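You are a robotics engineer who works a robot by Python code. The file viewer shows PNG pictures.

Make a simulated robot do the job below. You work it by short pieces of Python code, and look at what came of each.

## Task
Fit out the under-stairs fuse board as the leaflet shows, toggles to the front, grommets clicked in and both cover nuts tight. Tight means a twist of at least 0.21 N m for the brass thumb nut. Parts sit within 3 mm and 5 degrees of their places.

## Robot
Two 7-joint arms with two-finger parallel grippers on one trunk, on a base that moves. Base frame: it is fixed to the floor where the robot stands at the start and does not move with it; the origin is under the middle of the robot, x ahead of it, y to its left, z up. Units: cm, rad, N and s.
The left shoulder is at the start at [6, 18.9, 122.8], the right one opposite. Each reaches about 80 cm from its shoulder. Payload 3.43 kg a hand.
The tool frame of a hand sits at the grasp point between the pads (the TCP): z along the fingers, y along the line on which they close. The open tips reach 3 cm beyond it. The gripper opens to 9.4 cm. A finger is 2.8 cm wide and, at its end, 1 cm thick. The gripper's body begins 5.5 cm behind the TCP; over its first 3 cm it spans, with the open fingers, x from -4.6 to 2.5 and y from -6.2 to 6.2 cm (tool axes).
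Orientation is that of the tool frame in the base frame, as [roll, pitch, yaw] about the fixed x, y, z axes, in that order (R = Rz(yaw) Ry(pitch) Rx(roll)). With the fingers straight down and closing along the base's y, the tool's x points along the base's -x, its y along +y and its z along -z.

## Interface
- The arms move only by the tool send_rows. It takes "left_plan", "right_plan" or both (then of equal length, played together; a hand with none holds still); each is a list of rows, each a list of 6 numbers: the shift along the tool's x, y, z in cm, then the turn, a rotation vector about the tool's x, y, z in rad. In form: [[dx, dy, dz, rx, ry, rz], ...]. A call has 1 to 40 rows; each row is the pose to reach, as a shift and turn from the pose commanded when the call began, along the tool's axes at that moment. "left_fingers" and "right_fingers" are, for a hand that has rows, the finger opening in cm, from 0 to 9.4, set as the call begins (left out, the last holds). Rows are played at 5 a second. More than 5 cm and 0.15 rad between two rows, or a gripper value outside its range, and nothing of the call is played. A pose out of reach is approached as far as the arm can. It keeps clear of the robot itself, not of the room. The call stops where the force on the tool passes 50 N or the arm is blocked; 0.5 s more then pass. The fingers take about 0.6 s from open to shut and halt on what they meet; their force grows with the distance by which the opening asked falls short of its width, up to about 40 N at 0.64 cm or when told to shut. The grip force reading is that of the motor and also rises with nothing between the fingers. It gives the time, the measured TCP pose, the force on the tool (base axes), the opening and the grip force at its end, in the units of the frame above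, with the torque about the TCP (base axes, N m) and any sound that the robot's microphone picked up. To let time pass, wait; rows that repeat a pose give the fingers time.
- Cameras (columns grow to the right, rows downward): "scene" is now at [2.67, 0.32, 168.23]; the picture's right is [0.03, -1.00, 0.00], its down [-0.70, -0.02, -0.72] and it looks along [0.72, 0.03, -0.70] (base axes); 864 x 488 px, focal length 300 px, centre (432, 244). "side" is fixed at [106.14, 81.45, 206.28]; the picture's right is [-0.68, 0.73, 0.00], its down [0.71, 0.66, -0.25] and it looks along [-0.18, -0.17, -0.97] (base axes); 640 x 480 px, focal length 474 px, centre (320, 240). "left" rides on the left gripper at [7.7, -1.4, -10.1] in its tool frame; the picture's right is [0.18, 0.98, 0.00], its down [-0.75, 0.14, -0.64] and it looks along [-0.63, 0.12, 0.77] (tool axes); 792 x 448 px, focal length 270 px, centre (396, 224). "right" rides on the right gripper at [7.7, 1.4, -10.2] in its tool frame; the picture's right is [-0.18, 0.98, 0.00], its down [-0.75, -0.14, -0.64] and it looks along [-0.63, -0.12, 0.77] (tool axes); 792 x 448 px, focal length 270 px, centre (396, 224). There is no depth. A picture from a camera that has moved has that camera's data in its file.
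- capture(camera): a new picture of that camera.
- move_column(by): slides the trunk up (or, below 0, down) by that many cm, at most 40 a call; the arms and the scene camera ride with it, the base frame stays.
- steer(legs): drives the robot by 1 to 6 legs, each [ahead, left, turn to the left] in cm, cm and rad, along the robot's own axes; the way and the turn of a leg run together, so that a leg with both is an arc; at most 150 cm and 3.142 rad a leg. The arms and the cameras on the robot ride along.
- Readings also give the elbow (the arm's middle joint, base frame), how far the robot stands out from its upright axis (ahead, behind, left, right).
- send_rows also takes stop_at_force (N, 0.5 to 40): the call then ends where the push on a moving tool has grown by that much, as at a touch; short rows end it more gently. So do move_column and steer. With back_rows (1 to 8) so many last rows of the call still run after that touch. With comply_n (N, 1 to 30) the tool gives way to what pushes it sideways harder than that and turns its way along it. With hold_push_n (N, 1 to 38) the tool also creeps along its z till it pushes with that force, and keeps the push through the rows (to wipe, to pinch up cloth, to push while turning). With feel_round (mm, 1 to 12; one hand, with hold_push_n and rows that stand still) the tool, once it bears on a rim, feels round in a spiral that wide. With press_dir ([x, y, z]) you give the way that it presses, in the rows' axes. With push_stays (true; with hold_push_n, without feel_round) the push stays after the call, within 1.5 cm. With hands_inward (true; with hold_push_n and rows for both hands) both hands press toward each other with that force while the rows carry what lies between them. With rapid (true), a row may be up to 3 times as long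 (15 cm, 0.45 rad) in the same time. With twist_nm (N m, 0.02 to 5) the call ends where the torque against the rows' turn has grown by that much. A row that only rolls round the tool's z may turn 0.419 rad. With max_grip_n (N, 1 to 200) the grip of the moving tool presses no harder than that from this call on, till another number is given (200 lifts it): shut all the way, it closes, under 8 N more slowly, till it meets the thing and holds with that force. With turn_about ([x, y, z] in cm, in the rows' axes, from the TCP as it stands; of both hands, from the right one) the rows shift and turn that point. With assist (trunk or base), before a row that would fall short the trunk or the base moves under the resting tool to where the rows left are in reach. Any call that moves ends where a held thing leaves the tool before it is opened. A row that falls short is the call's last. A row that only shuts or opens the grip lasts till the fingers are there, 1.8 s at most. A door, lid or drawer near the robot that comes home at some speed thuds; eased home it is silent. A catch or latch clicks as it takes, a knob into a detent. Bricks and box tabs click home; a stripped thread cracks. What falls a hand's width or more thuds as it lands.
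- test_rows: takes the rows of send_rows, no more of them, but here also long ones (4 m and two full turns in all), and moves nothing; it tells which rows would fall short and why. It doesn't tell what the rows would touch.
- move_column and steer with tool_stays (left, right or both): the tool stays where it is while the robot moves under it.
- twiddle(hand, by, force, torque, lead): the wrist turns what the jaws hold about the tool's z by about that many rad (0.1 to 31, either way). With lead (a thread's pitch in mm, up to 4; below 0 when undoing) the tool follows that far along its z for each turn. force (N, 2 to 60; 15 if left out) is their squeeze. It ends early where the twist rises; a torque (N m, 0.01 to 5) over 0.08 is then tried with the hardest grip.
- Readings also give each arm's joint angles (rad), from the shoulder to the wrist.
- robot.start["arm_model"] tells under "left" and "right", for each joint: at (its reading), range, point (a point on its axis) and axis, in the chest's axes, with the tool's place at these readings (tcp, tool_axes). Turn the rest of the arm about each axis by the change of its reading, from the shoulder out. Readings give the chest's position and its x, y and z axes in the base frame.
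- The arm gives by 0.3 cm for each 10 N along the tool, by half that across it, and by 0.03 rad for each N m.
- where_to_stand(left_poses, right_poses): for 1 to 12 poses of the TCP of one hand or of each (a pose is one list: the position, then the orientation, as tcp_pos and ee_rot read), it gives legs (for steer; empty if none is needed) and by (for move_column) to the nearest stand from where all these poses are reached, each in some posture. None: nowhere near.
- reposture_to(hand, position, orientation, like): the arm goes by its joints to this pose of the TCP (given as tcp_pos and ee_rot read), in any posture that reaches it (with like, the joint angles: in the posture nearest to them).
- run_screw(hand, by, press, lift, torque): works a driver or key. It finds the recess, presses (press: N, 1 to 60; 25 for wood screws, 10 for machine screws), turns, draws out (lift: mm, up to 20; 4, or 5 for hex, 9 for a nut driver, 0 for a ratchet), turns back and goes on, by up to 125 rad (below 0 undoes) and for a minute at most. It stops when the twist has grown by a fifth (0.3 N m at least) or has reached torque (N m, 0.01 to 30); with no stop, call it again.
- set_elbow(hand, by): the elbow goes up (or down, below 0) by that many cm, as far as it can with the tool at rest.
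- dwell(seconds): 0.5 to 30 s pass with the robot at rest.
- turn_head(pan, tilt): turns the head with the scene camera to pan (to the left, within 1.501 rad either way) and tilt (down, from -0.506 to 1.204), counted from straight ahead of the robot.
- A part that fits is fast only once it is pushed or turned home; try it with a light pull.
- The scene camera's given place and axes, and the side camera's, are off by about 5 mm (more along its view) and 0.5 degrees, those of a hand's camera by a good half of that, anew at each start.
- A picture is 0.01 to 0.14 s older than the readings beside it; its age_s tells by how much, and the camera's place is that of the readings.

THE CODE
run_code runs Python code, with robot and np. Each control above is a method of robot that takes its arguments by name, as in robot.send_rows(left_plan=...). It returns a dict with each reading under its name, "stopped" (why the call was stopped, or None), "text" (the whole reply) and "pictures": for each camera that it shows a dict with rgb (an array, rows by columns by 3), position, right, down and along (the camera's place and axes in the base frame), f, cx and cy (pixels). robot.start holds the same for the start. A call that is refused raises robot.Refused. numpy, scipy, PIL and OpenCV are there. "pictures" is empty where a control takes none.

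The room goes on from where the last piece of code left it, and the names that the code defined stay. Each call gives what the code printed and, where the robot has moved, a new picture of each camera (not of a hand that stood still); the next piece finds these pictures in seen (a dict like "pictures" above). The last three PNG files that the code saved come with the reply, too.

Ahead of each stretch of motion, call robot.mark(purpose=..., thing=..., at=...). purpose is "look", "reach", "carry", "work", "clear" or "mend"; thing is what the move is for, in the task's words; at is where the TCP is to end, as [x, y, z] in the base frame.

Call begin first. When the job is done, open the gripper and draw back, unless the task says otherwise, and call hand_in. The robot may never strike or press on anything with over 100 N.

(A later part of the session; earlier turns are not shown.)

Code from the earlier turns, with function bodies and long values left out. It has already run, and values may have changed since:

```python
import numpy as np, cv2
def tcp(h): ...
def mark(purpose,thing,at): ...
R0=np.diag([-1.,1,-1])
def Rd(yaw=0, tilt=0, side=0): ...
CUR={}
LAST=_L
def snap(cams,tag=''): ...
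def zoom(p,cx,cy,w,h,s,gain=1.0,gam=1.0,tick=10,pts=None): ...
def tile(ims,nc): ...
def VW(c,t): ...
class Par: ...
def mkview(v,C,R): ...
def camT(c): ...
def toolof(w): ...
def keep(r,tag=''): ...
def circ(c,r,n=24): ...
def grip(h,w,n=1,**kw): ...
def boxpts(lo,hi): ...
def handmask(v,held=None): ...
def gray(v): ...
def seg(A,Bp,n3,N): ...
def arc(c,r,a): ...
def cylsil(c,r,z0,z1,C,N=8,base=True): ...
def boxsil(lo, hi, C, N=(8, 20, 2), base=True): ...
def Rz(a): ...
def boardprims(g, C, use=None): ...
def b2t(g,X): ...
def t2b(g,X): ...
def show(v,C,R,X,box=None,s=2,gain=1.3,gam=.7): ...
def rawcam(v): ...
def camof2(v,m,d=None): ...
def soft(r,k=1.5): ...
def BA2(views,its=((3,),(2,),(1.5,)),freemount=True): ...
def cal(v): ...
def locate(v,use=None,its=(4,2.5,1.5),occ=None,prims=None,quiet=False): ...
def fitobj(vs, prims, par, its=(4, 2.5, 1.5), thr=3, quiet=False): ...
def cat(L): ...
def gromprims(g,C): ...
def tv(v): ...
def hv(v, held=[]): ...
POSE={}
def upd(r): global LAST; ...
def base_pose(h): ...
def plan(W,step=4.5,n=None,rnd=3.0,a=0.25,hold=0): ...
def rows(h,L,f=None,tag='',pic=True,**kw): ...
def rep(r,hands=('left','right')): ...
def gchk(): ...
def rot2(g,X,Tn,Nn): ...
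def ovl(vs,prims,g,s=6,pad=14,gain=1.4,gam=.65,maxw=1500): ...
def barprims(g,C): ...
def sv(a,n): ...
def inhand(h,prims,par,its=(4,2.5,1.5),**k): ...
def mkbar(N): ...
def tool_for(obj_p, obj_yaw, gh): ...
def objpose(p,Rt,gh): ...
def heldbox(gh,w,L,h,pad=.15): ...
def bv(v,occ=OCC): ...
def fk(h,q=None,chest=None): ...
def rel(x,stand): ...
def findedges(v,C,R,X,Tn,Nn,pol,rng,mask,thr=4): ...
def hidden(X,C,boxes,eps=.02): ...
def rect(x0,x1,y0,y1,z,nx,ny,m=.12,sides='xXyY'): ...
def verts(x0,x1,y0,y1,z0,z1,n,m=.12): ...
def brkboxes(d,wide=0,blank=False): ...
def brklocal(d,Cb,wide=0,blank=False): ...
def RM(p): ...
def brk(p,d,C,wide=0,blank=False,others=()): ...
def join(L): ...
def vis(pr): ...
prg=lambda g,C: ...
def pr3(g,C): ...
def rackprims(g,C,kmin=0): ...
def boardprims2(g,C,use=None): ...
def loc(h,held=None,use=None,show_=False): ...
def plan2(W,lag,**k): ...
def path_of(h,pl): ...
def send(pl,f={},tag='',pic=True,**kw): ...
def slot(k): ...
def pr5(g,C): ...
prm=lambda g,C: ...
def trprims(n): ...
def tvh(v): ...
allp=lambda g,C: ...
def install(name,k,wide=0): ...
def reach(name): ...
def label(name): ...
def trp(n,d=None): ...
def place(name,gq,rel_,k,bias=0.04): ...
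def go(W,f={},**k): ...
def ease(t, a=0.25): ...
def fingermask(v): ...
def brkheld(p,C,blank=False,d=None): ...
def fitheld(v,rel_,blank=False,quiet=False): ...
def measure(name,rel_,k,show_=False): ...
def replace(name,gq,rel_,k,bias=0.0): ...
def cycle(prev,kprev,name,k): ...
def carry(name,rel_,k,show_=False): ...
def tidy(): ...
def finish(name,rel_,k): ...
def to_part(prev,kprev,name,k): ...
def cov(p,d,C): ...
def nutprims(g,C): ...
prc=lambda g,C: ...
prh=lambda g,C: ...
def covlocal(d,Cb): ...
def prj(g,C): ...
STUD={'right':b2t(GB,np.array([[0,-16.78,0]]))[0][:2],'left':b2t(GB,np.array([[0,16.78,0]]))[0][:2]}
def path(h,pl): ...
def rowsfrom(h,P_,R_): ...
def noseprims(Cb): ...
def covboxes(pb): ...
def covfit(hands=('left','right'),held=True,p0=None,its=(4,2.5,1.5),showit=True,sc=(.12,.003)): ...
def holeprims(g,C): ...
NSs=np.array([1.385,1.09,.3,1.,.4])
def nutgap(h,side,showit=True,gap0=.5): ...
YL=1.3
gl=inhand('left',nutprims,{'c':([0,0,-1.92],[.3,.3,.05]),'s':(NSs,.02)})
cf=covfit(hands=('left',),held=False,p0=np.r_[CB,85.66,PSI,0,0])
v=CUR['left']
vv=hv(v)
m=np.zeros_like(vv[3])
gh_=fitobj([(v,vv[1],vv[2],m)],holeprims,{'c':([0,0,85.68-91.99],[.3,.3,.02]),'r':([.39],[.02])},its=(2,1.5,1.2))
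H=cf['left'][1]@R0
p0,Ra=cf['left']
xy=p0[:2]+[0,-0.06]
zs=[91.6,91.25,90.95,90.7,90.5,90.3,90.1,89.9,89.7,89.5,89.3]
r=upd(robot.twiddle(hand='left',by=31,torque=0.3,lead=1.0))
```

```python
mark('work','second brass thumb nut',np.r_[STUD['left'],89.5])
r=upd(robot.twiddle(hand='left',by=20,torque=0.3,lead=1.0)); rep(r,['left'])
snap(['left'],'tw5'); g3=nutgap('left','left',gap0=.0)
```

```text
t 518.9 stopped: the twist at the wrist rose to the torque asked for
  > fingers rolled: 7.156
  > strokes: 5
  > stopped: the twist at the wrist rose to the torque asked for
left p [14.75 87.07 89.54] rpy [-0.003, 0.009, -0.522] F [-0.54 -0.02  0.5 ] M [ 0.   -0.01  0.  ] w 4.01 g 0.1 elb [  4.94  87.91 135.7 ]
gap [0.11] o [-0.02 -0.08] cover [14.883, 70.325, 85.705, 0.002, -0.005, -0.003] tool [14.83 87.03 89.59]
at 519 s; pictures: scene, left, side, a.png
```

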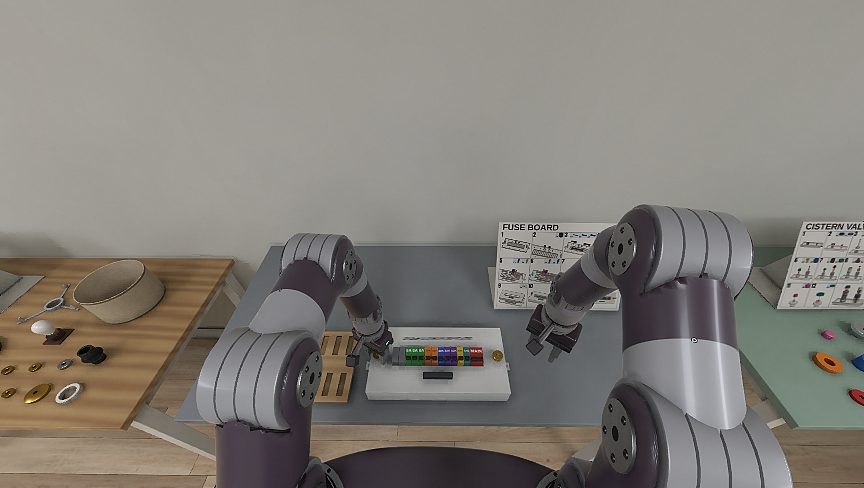

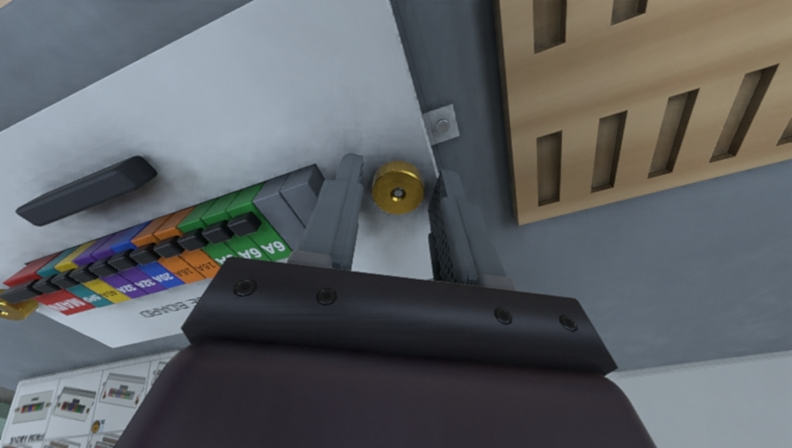

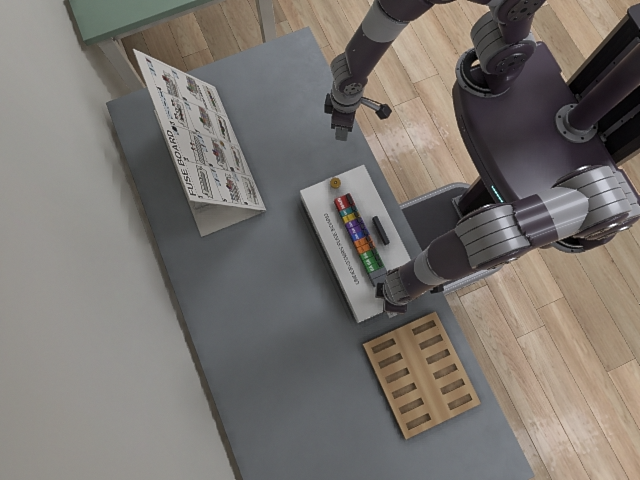

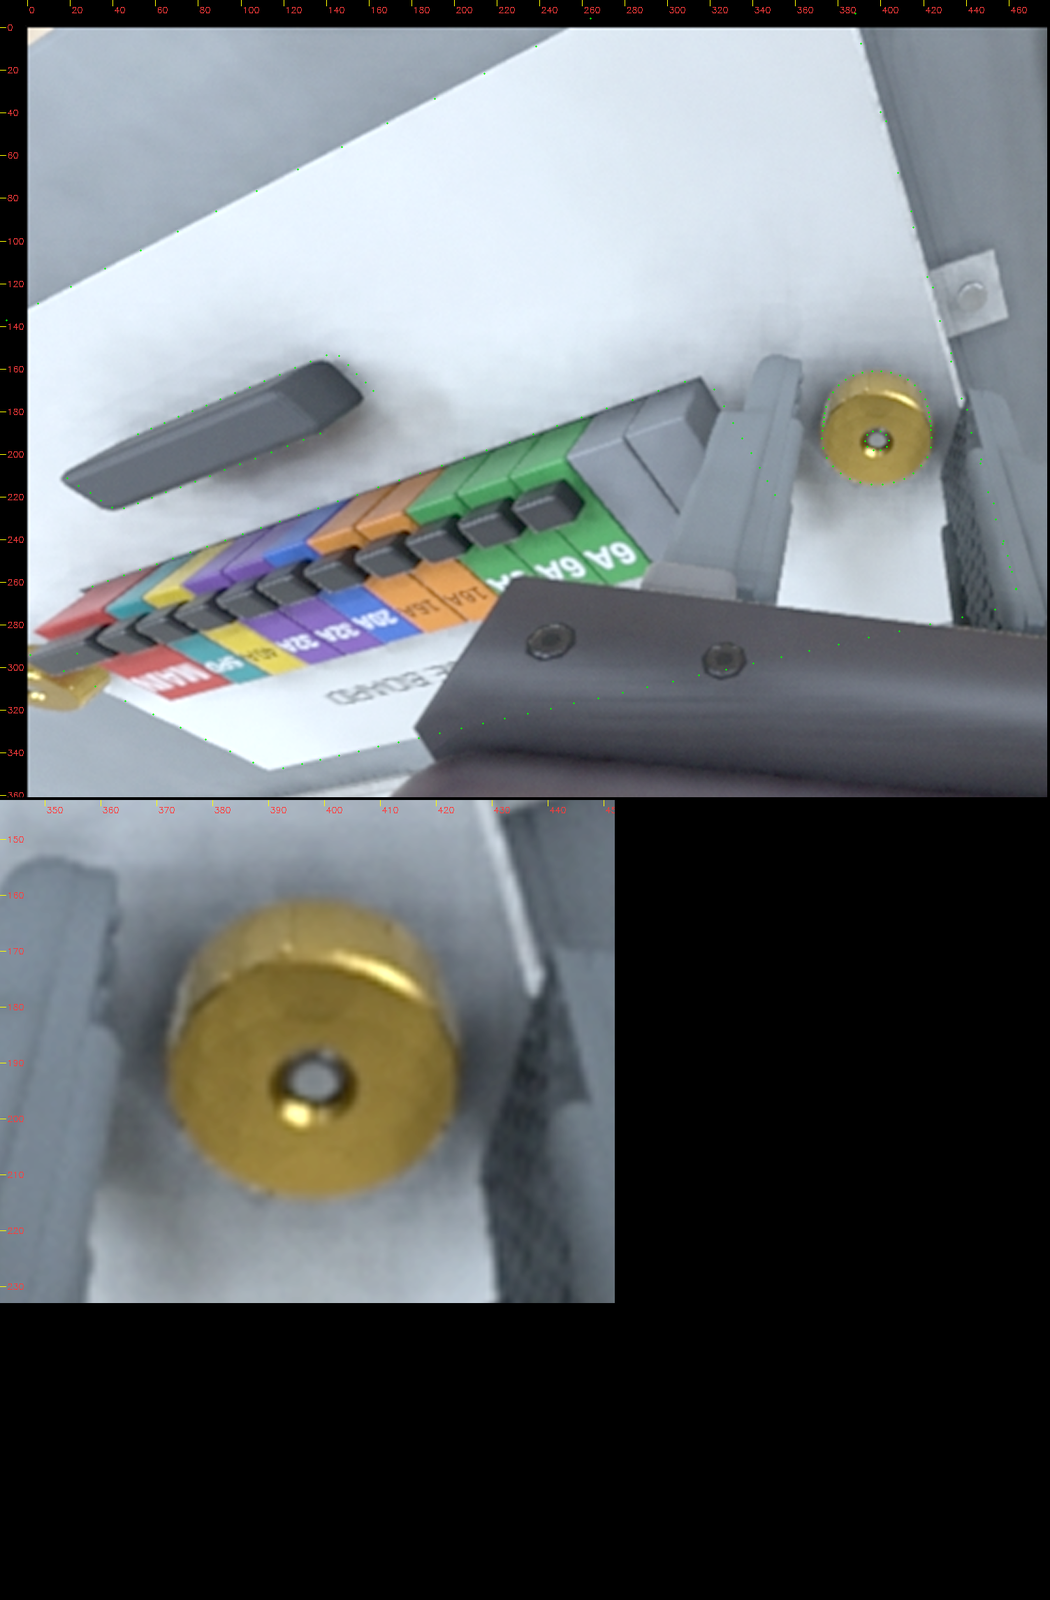

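```python
def studdepth(v):
    vv=hv(v); gn=fitobj([vv],nutprims,{'c':([0,0,-2.2],[.3,.3,.4]),'s':(NSs,.01)},quiet=True)
    c=gn['c']; m=np.zeros_like(vv[3])
    pr_=lambda g,C:cat([(arc([c[0],c[1],c[2]-g['d'][0]],g['r'][0],np.arange(16)*np.pi/8),0)])
    g=fitobj([(v,vv[1],vv[2],m)],pr_,{'d':([.1],[.2]),'r':([.2],[.03])},its=(1.8,1.5,1.2),quiet=True)
    return c,g,ovl([vv],lambda g,C:join([pr_(g,C),nutprims(gn,C)]),g,s=10,pad=4)[0]
ims=[]
for cam,tag in (('right','tw2'),('right','tw3'),('left','tw4'),('left','tw5')):
    c,g,im=studdepth(VW(cam,tag)); ims.append(im); print(cam,tag,'nut top',c,'stud below top',np.round(g['d'],3),np.round(g['r'],3),'nut z',round(toolof(cal(VW(cam,tag)))[0][2]+c[2],2))
sv(tile(ims,2),'a.png')
print([ (k,LAST[k]) for k in LAST if k=='heard'], 'heard' in r)
```

```text
right tw2 nut top [-0.07  0.05 -2.15] stud below top [0.1] [0.2] nut z 87.62
right tw3 nut top [ 0.04  0.   -2.38] stud below top [0.04] [0.2] nut z 87.53
left tw4 nut top [-0.03  0.   -2.01] stud below top [0.1] [0.2] nut z 87.62
left tw5 nut top [ 0.06  0.01 -2.16] stud below top [0.03] [0.18] nut z 87.43
[('heard', 'snap')] False
at 519 s; pictures: a.png
```

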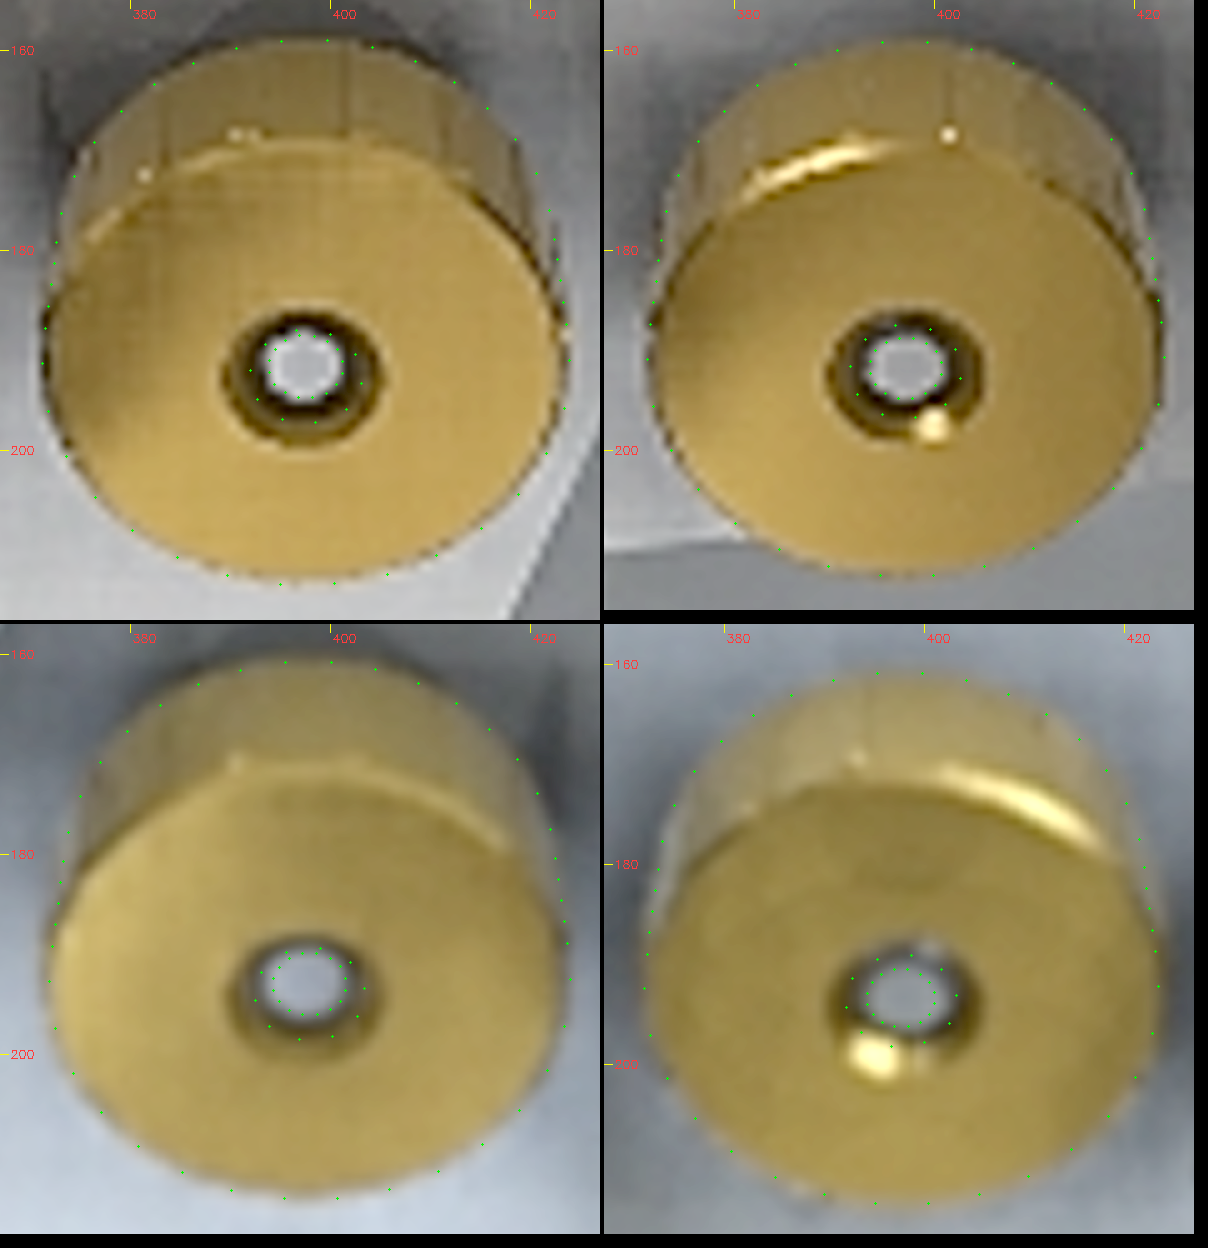

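```python
pL,RL_=tcp('left'); end=np.array([10,95,103.])
mark('clear','second brass thumb nut',end)
r=go({'left':[(pL+[0,0,6],None),(end,Rd(0))]},n=9,rnd=3,tag='end')
snap(['scene','side','right'],'end')
sv(zoom(CUR['scene'],438,364,170,90,8),'a.png'); sv(zoom(CUR['side'],362,245,170,190,6),'b.png')
```

```text
t 521.0 stopped: None
left p [ 10.25  94.96 103.01] rpy [-0.005, -0.006, -0.003] F [-0.7   0.35 -0.1 ] M [-0.01  0.02 -0.01] w 4.01 g 0.2 elb [ -3.74  92.61 147.05]
at 521 s; pictures: scene, left, side, a.png, b.png
```

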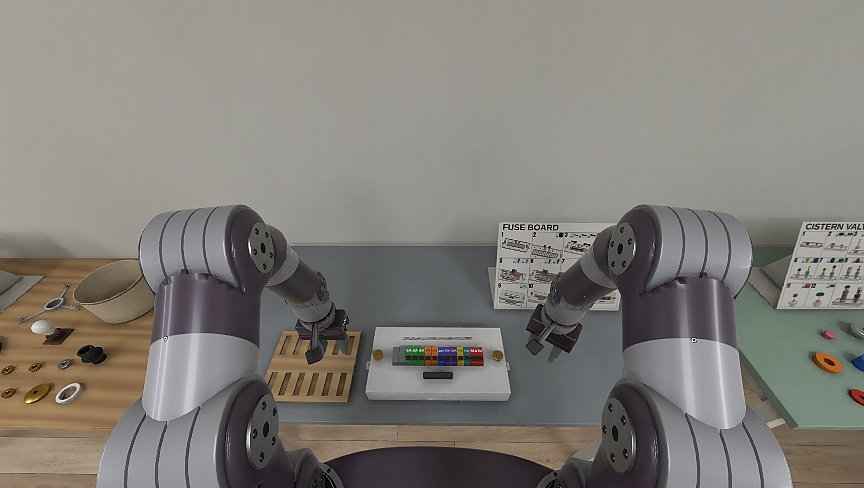

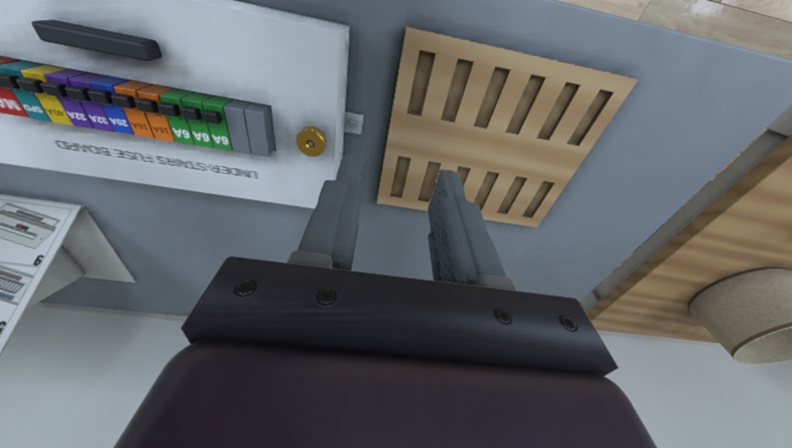

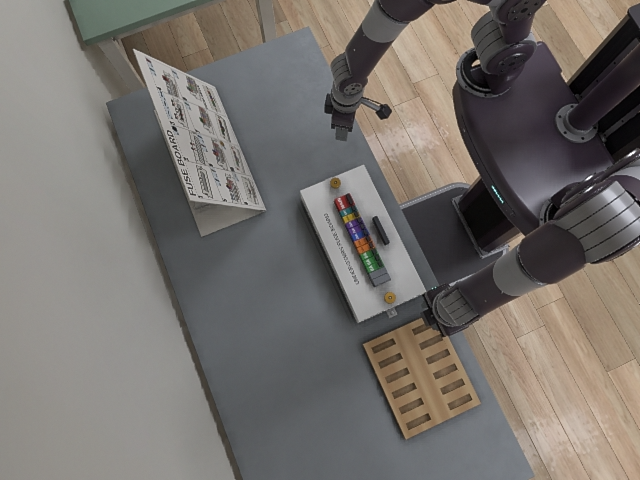

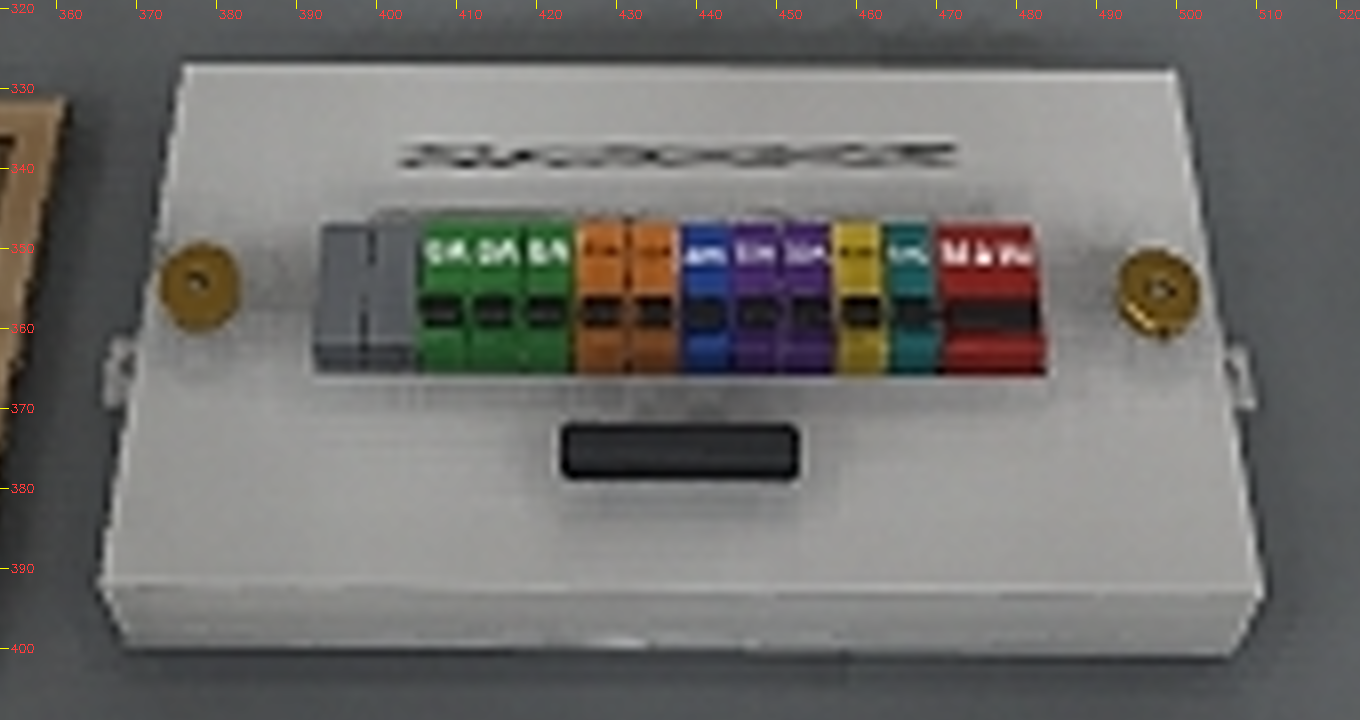

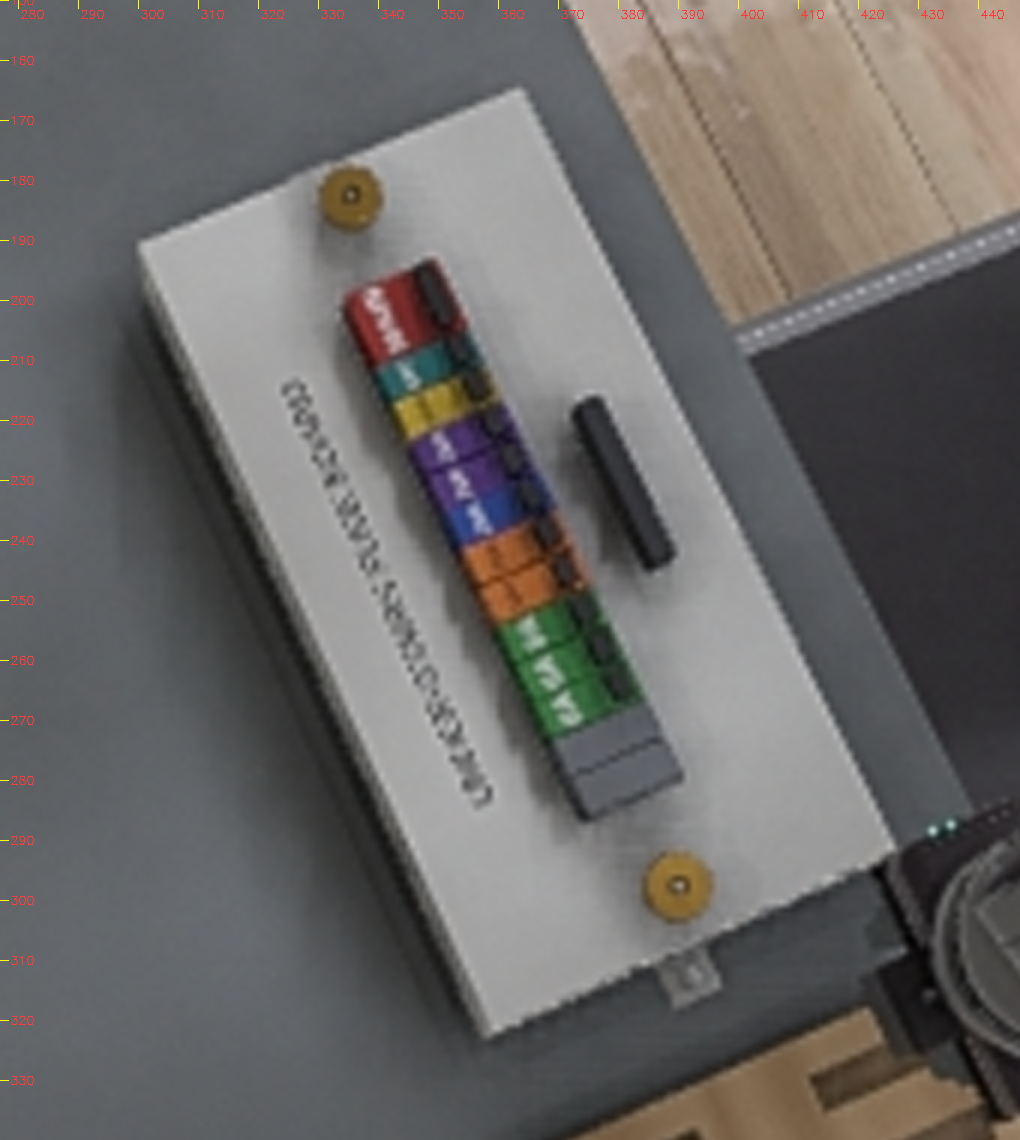

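Request:
hand_in()

```text
Handed in.
```

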